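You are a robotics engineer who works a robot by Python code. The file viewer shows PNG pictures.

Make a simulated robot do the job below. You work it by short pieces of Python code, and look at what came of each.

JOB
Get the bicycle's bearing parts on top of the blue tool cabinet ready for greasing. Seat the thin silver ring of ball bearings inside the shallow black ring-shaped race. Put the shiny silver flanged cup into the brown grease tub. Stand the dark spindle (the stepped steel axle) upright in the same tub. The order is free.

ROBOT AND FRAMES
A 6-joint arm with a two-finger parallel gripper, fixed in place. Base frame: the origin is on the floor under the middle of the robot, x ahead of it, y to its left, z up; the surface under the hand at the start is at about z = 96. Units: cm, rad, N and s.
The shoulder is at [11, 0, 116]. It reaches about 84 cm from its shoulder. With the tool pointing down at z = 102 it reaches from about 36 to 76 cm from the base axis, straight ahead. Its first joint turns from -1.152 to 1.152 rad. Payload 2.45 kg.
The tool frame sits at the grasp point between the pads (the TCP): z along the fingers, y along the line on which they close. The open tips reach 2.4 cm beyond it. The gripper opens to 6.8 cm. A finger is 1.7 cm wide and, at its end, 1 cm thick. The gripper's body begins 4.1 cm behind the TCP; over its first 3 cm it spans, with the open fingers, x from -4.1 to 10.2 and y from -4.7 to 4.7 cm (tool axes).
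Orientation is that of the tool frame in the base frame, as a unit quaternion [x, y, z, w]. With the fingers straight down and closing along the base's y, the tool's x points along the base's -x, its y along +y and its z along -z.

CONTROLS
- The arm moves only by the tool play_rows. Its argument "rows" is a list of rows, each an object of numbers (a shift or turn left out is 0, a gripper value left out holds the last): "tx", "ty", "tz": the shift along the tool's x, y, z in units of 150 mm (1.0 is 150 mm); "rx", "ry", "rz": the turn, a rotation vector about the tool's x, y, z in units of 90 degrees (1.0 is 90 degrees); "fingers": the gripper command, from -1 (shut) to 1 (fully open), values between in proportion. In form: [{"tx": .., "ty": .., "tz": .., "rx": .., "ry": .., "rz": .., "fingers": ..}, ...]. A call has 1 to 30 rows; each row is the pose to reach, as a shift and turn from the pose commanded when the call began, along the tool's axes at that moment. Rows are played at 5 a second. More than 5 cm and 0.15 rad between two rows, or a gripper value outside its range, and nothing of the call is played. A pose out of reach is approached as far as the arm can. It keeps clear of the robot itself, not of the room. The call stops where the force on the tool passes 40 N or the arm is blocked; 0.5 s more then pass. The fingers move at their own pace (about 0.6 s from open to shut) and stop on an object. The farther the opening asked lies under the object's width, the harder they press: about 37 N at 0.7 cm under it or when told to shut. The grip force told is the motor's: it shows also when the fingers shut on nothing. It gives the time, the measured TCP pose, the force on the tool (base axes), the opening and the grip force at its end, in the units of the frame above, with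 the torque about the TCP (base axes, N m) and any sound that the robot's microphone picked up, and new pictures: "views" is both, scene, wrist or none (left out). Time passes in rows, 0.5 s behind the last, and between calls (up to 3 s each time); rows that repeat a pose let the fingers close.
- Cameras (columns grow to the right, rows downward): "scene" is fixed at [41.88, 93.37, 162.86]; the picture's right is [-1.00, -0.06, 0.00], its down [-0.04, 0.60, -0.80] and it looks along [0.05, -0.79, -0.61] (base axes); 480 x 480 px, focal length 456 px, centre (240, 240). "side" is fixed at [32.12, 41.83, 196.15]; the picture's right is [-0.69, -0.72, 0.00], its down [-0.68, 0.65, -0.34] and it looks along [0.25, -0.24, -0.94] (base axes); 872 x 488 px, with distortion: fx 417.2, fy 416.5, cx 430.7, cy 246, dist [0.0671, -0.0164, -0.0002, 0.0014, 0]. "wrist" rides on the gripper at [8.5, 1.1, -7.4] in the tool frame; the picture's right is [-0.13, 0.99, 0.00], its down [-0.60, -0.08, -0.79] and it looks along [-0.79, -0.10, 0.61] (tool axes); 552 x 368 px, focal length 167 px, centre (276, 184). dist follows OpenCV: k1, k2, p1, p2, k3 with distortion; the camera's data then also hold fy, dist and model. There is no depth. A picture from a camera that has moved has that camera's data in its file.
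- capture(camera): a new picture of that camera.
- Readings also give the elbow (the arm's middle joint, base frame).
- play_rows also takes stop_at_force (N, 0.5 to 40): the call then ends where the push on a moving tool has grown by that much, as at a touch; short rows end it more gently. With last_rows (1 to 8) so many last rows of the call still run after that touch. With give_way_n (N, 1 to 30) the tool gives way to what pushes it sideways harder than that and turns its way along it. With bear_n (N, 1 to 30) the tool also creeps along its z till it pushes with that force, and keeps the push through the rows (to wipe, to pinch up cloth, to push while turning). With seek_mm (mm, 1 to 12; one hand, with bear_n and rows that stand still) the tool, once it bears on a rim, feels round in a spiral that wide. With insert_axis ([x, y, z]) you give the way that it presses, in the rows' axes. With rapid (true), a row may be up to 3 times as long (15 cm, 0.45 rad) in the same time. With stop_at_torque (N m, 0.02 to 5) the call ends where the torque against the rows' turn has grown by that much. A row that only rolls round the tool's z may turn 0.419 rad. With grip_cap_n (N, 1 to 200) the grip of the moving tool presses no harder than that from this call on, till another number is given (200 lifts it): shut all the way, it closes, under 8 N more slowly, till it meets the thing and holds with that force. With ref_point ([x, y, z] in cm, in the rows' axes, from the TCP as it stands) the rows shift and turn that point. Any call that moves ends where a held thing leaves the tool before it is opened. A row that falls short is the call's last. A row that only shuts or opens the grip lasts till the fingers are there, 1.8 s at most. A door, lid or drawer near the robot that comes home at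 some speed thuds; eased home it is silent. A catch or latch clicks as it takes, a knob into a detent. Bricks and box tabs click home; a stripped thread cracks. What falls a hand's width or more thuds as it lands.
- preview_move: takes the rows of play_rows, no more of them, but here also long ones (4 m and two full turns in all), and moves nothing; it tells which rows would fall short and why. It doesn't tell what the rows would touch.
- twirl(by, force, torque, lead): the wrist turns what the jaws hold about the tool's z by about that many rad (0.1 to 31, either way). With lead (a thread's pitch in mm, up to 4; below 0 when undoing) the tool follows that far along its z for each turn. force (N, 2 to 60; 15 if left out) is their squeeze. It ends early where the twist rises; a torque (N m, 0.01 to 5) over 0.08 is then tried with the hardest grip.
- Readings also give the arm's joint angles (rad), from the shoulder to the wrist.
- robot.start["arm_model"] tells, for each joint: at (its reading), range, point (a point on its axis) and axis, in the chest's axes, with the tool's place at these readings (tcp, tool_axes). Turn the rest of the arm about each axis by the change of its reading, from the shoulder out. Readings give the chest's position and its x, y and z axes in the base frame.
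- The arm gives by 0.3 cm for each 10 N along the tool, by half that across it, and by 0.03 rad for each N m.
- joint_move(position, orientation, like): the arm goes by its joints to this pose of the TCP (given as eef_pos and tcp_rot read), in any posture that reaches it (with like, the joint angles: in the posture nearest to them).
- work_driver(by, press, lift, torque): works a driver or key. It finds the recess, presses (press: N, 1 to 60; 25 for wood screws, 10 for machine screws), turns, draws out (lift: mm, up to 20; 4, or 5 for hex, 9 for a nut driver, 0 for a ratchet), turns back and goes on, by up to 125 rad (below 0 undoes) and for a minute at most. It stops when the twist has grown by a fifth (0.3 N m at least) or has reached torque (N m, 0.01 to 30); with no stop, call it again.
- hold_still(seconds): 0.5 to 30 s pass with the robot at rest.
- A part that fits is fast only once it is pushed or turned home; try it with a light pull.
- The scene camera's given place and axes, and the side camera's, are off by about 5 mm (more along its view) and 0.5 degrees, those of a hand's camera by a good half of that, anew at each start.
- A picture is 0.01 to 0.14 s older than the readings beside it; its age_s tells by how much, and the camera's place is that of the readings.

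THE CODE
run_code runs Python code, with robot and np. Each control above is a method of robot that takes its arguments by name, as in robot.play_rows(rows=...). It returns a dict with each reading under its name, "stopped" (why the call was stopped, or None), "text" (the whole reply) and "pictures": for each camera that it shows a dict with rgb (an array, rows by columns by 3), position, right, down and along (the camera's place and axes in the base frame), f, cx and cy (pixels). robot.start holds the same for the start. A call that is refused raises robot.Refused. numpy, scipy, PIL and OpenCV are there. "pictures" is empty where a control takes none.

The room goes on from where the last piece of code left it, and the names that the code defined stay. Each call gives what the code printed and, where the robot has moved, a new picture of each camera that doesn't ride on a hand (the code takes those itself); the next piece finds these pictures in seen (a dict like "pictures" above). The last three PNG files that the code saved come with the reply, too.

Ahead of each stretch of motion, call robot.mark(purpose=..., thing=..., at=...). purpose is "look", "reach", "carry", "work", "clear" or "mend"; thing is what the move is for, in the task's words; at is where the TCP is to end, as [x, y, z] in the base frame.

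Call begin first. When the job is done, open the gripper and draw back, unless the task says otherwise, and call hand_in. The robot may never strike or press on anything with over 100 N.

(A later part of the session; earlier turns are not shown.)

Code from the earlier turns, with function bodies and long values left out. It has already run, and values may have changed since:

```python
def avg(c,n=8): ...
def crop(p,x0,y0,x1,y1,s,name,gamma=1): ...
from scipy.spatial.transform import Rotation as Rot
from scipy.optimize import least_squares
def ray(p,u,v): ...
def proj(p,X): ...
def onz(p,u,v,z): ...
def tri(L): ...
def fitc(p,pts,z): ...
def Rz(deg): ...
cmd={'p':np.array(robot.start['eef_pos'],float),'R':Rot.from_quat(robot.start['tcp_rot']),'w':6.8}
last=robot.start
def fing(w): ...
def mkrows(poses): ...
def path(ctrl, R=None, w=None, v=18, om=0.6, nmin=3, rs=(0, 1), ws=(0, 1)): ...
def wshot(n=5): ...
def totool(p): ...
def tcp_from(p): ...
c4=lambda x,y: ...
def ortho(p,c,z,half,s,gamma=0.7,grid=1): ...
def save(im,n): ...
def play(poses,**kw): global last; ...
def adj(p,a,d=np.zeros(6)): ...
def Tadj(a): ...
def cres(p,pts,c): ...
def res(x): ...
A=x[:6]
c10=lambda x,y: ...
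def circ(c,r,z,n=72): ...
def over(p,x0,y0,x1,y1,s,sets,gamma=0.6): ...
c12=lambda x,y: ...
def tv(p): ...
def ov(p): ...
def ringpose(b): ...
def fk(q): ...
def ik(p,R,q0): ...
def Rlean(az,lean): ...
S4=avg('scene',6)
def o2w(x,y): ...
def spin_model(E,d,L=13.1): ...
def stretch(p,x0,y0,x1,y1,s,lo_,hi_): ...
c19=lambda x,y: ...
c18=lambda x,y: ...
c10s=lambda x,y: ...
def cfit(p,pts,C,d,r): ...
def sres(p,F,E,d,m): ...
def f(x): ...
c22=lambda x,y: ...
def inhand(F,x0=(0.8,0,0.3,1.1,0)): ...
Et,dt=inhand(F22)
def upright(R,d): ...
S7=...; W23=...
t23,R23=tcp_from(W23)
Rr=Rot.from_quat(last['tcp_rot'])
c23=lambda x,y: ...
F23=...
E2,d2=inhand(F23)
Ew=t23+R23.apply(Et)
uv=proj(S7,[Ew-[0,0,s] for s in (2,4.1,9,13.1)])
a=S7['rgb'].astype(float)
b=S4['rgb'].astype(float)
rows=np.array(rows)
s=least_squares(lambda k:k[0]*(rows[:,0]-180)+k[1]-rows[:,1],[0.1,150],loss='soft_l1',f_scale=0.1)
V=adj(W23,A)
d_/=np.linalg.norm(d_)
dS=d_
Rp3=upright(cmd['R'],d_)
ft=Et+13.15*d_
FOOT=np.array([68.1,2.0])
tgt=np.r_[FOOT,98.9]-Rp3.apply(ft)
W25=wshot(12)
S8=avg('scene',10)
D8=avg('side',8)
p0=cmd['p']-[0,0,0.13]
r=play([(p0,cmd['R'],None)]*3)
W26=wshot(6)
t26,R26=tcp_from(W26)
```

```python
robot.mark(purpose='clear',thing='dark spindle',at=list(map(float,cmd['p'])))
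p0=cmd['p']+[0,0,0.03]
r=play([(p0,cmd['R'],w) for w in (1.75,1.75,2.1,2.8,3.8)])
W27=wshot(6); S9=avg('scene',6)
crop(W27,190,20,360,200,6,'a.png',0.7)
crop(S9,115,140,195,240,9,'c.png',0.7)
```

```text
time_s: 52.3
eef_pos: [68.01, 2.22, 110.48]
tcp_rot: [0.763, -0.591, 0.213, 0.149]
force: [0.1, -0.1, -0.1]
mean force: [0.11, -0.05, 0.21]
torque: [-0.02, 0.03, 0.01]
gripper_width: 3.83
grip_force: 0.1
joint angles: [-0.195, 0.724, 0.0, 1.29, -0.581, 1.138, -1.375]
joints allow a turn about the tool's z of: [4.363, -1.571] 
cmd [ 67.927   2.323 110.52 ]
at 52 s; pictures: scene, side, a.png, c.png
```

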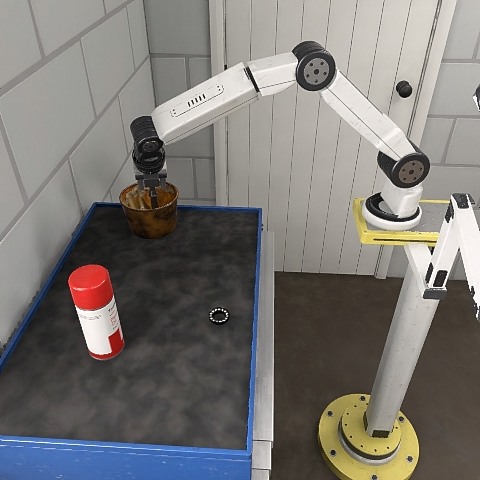

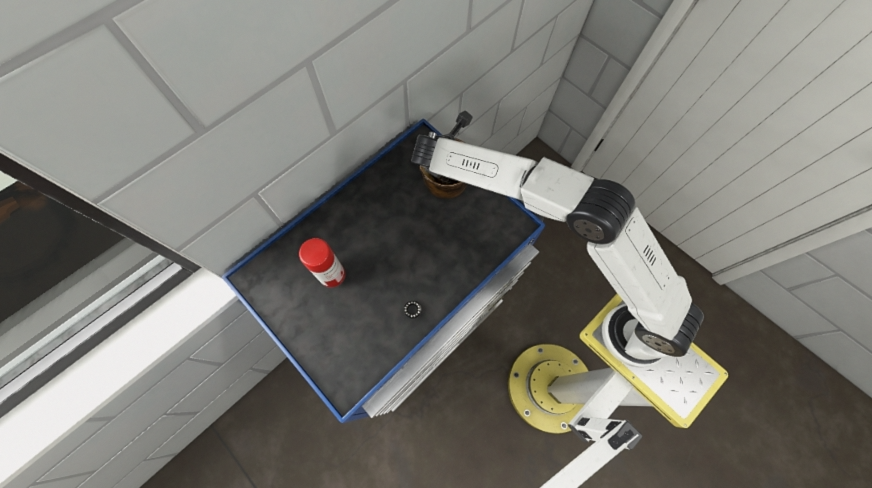

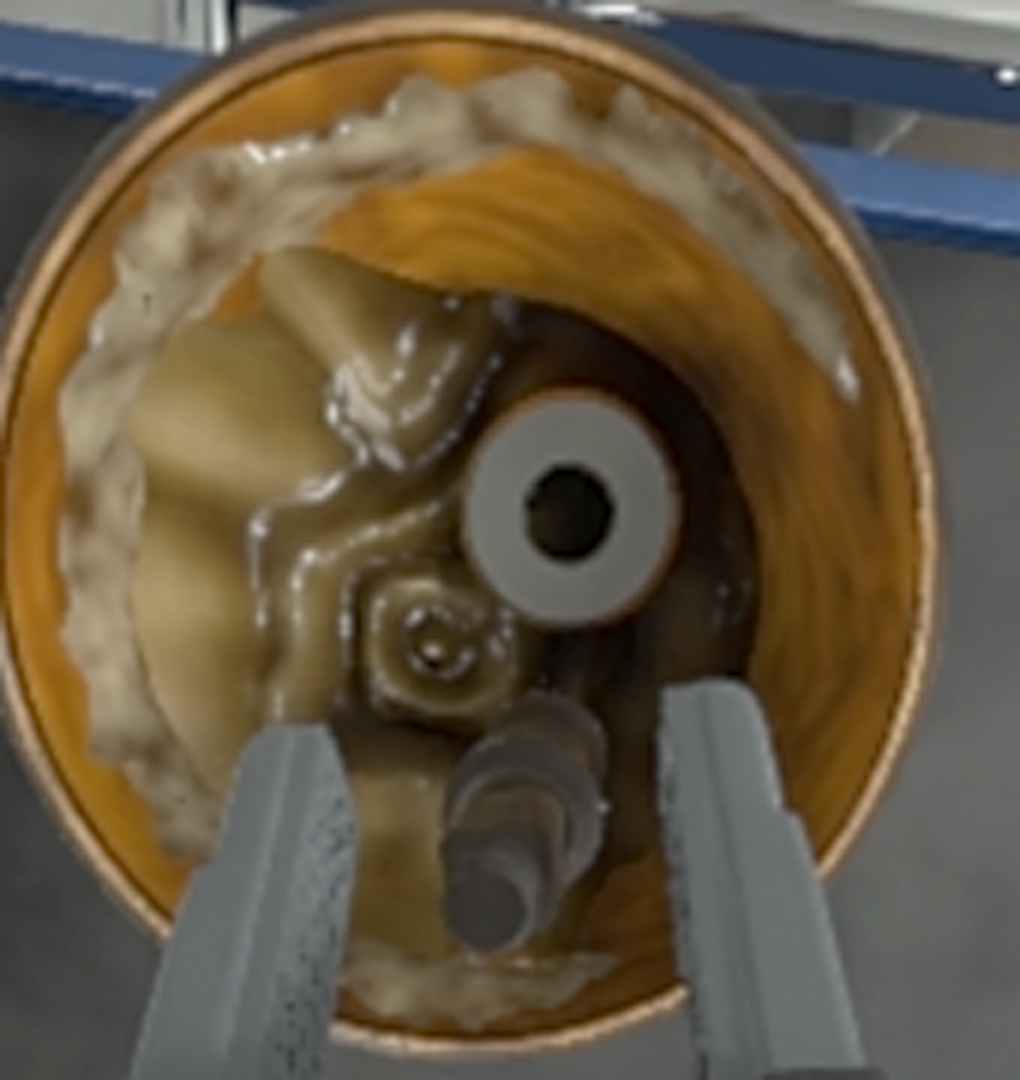

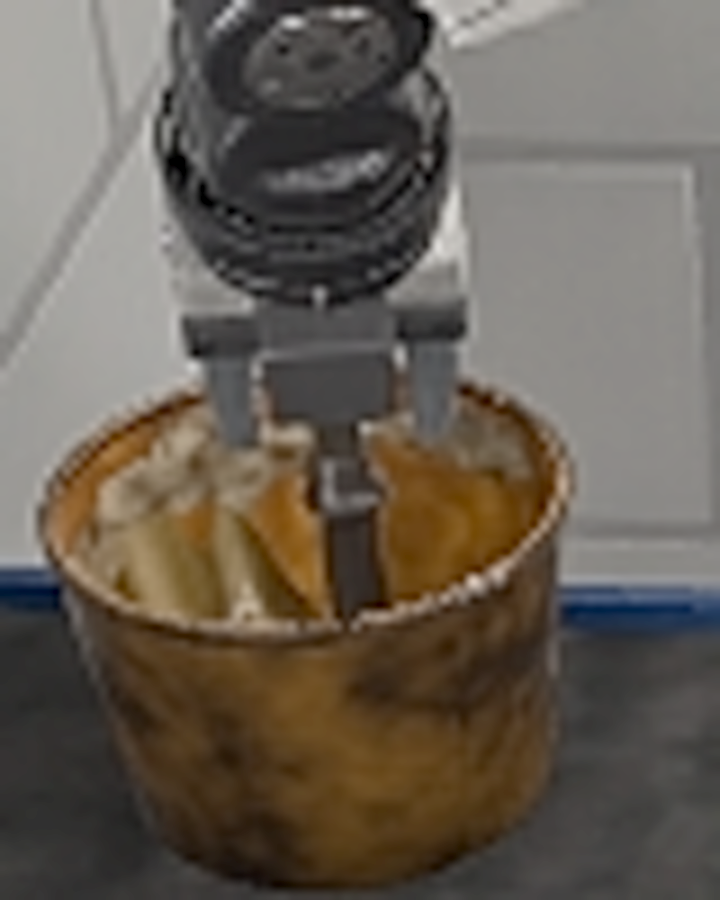

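```python
p0=cmd['p']; up=cmd['R'].apply([0,0,-1])
robot.mark(purpose='clear',thing='dark spindle',at=[55,5,126])
ps=path([p0+8*up,p0+12*up+[0,0,2],[55,5,126]],Rlean(90,-15),w=6.8,v=13,rs=(0.35,1),ws=(0,0.12))
r=play(ps)
S10=avg('scene',6); D10=avg('side',6); W28=wshot(6)
r=robot.hold_still(seconds=2); print(r['text'])
S11=avg('scene',6); D11=avg('side',6); W29=wshot(6)
crop(np.hstack([S10['rgb'][160:245,115:195],S11['rgb'][160:245,115:195]]),0,0,160,85,9,'a.png',0.7)
crop(np.hstack([D10['rgb'][125:205,408:488],D11['rgb'][125:205,408:488]]),0,0,160,80,9,'b.png',0.7)
crop(W29,0,0,552,368,2,'c.png',0.8)
```

```text
time_s: 55.1
eef_pos: [55.04, 4.89, 126.0]
tcp_rot: [-0.701, 0.701, -0.09, -0.094]
force: [0.8, -0.3, 0.0]
torque: [-0.04, -0.01, -0.01]
gripper_width: 6.81
grip_force: 0.1
joint angles: [-0.213, 0.258, 0.0, 1.477, -0.255, 1.471, -1.325]
joints allow a turn about the tool's z of: [4.189, -1.571] 
cmd [ 55.   5. 126.]
time_s: 57.1
eef_pos: [55.05, 4.91, 125.99]
tcp_rot: [0.702, -0.701, 0.09, 0.094]
force: [0.8, -0.1, 0.4]
mean force: [0.1, 0.05, 0.2]
torque: [-0.01, -0.05, 0.01]
gripper_width: 6.81
grip_force: 0.1
joint angles: [-0.213, 0.26, 0.0, 1.477, -0.255, 1.471, -1.325]
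elbow: [21.68, 2.3, 145.65]
chest position: [10.96, 0.02, 116.06]
chest axes: [[1.0, 0.0, 0.0], [0.0, 1.0, 0.0], [0.0, 0.0, 1.0]]
at 57 s; pictures: scene, side, a.png, b.png, c.png
```

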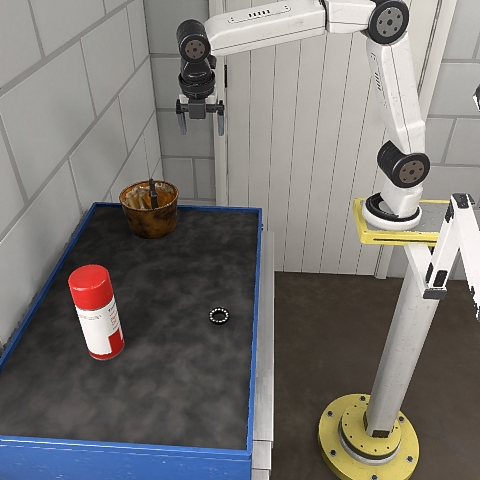

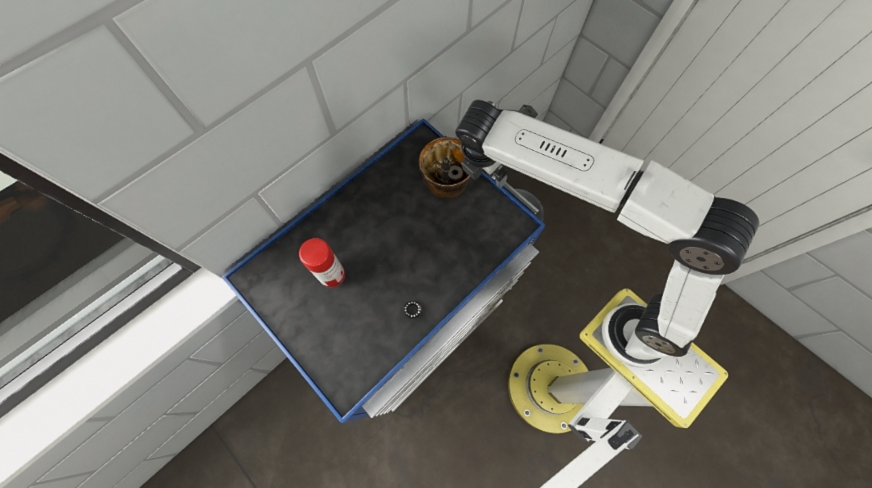

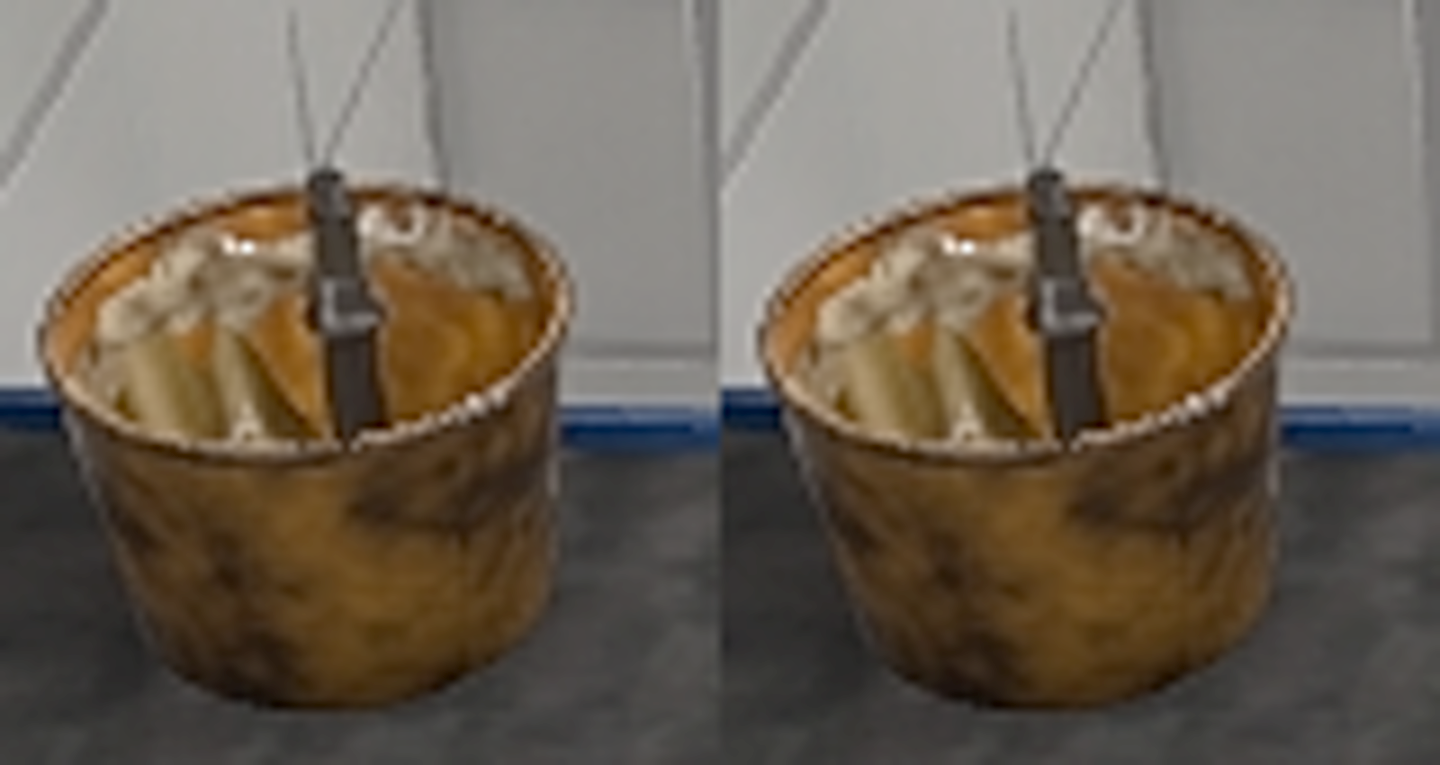

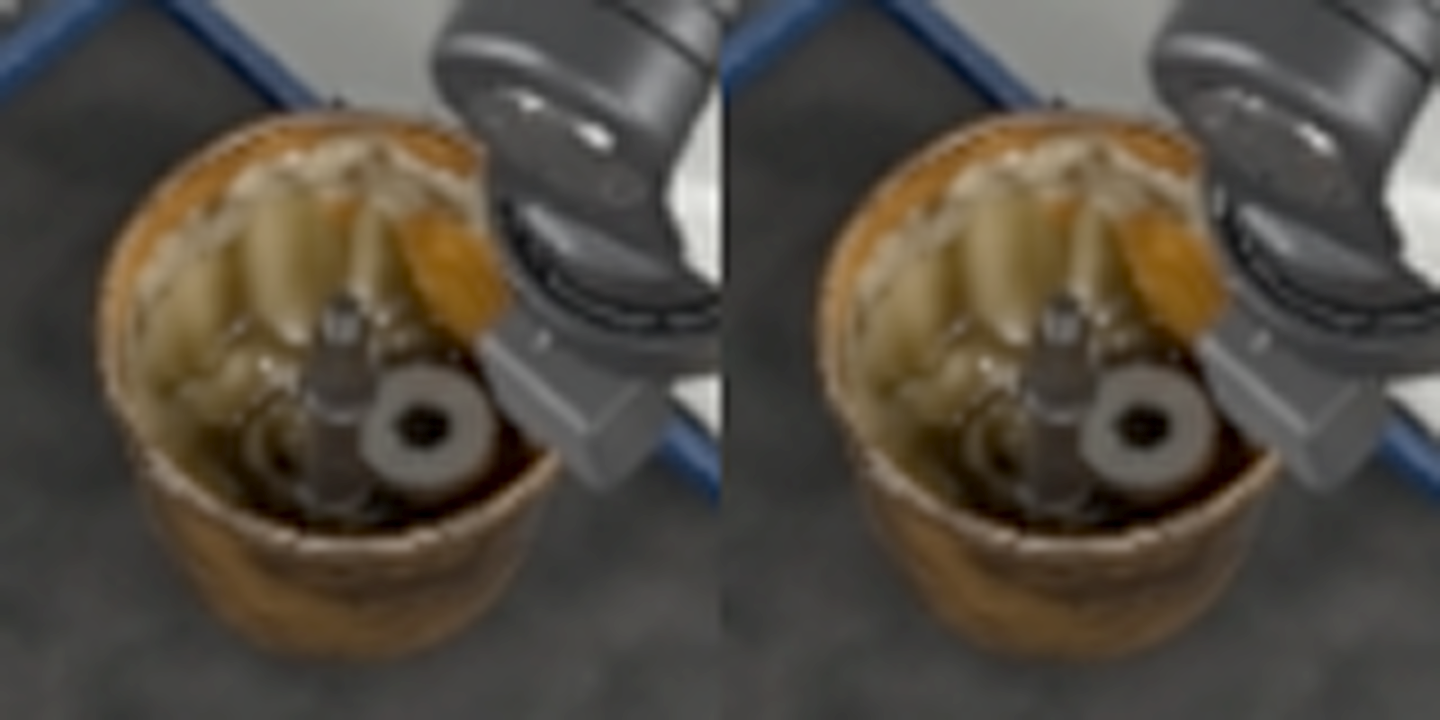

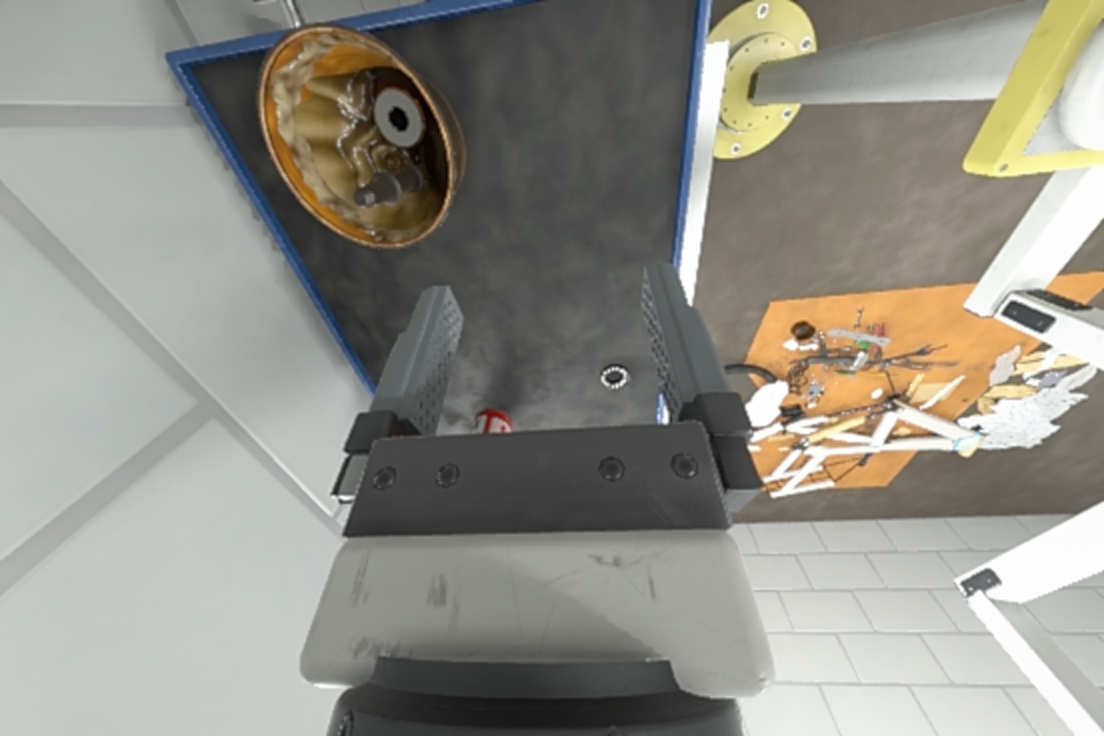

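Request:
hand_in()

```text
Handed in.
```

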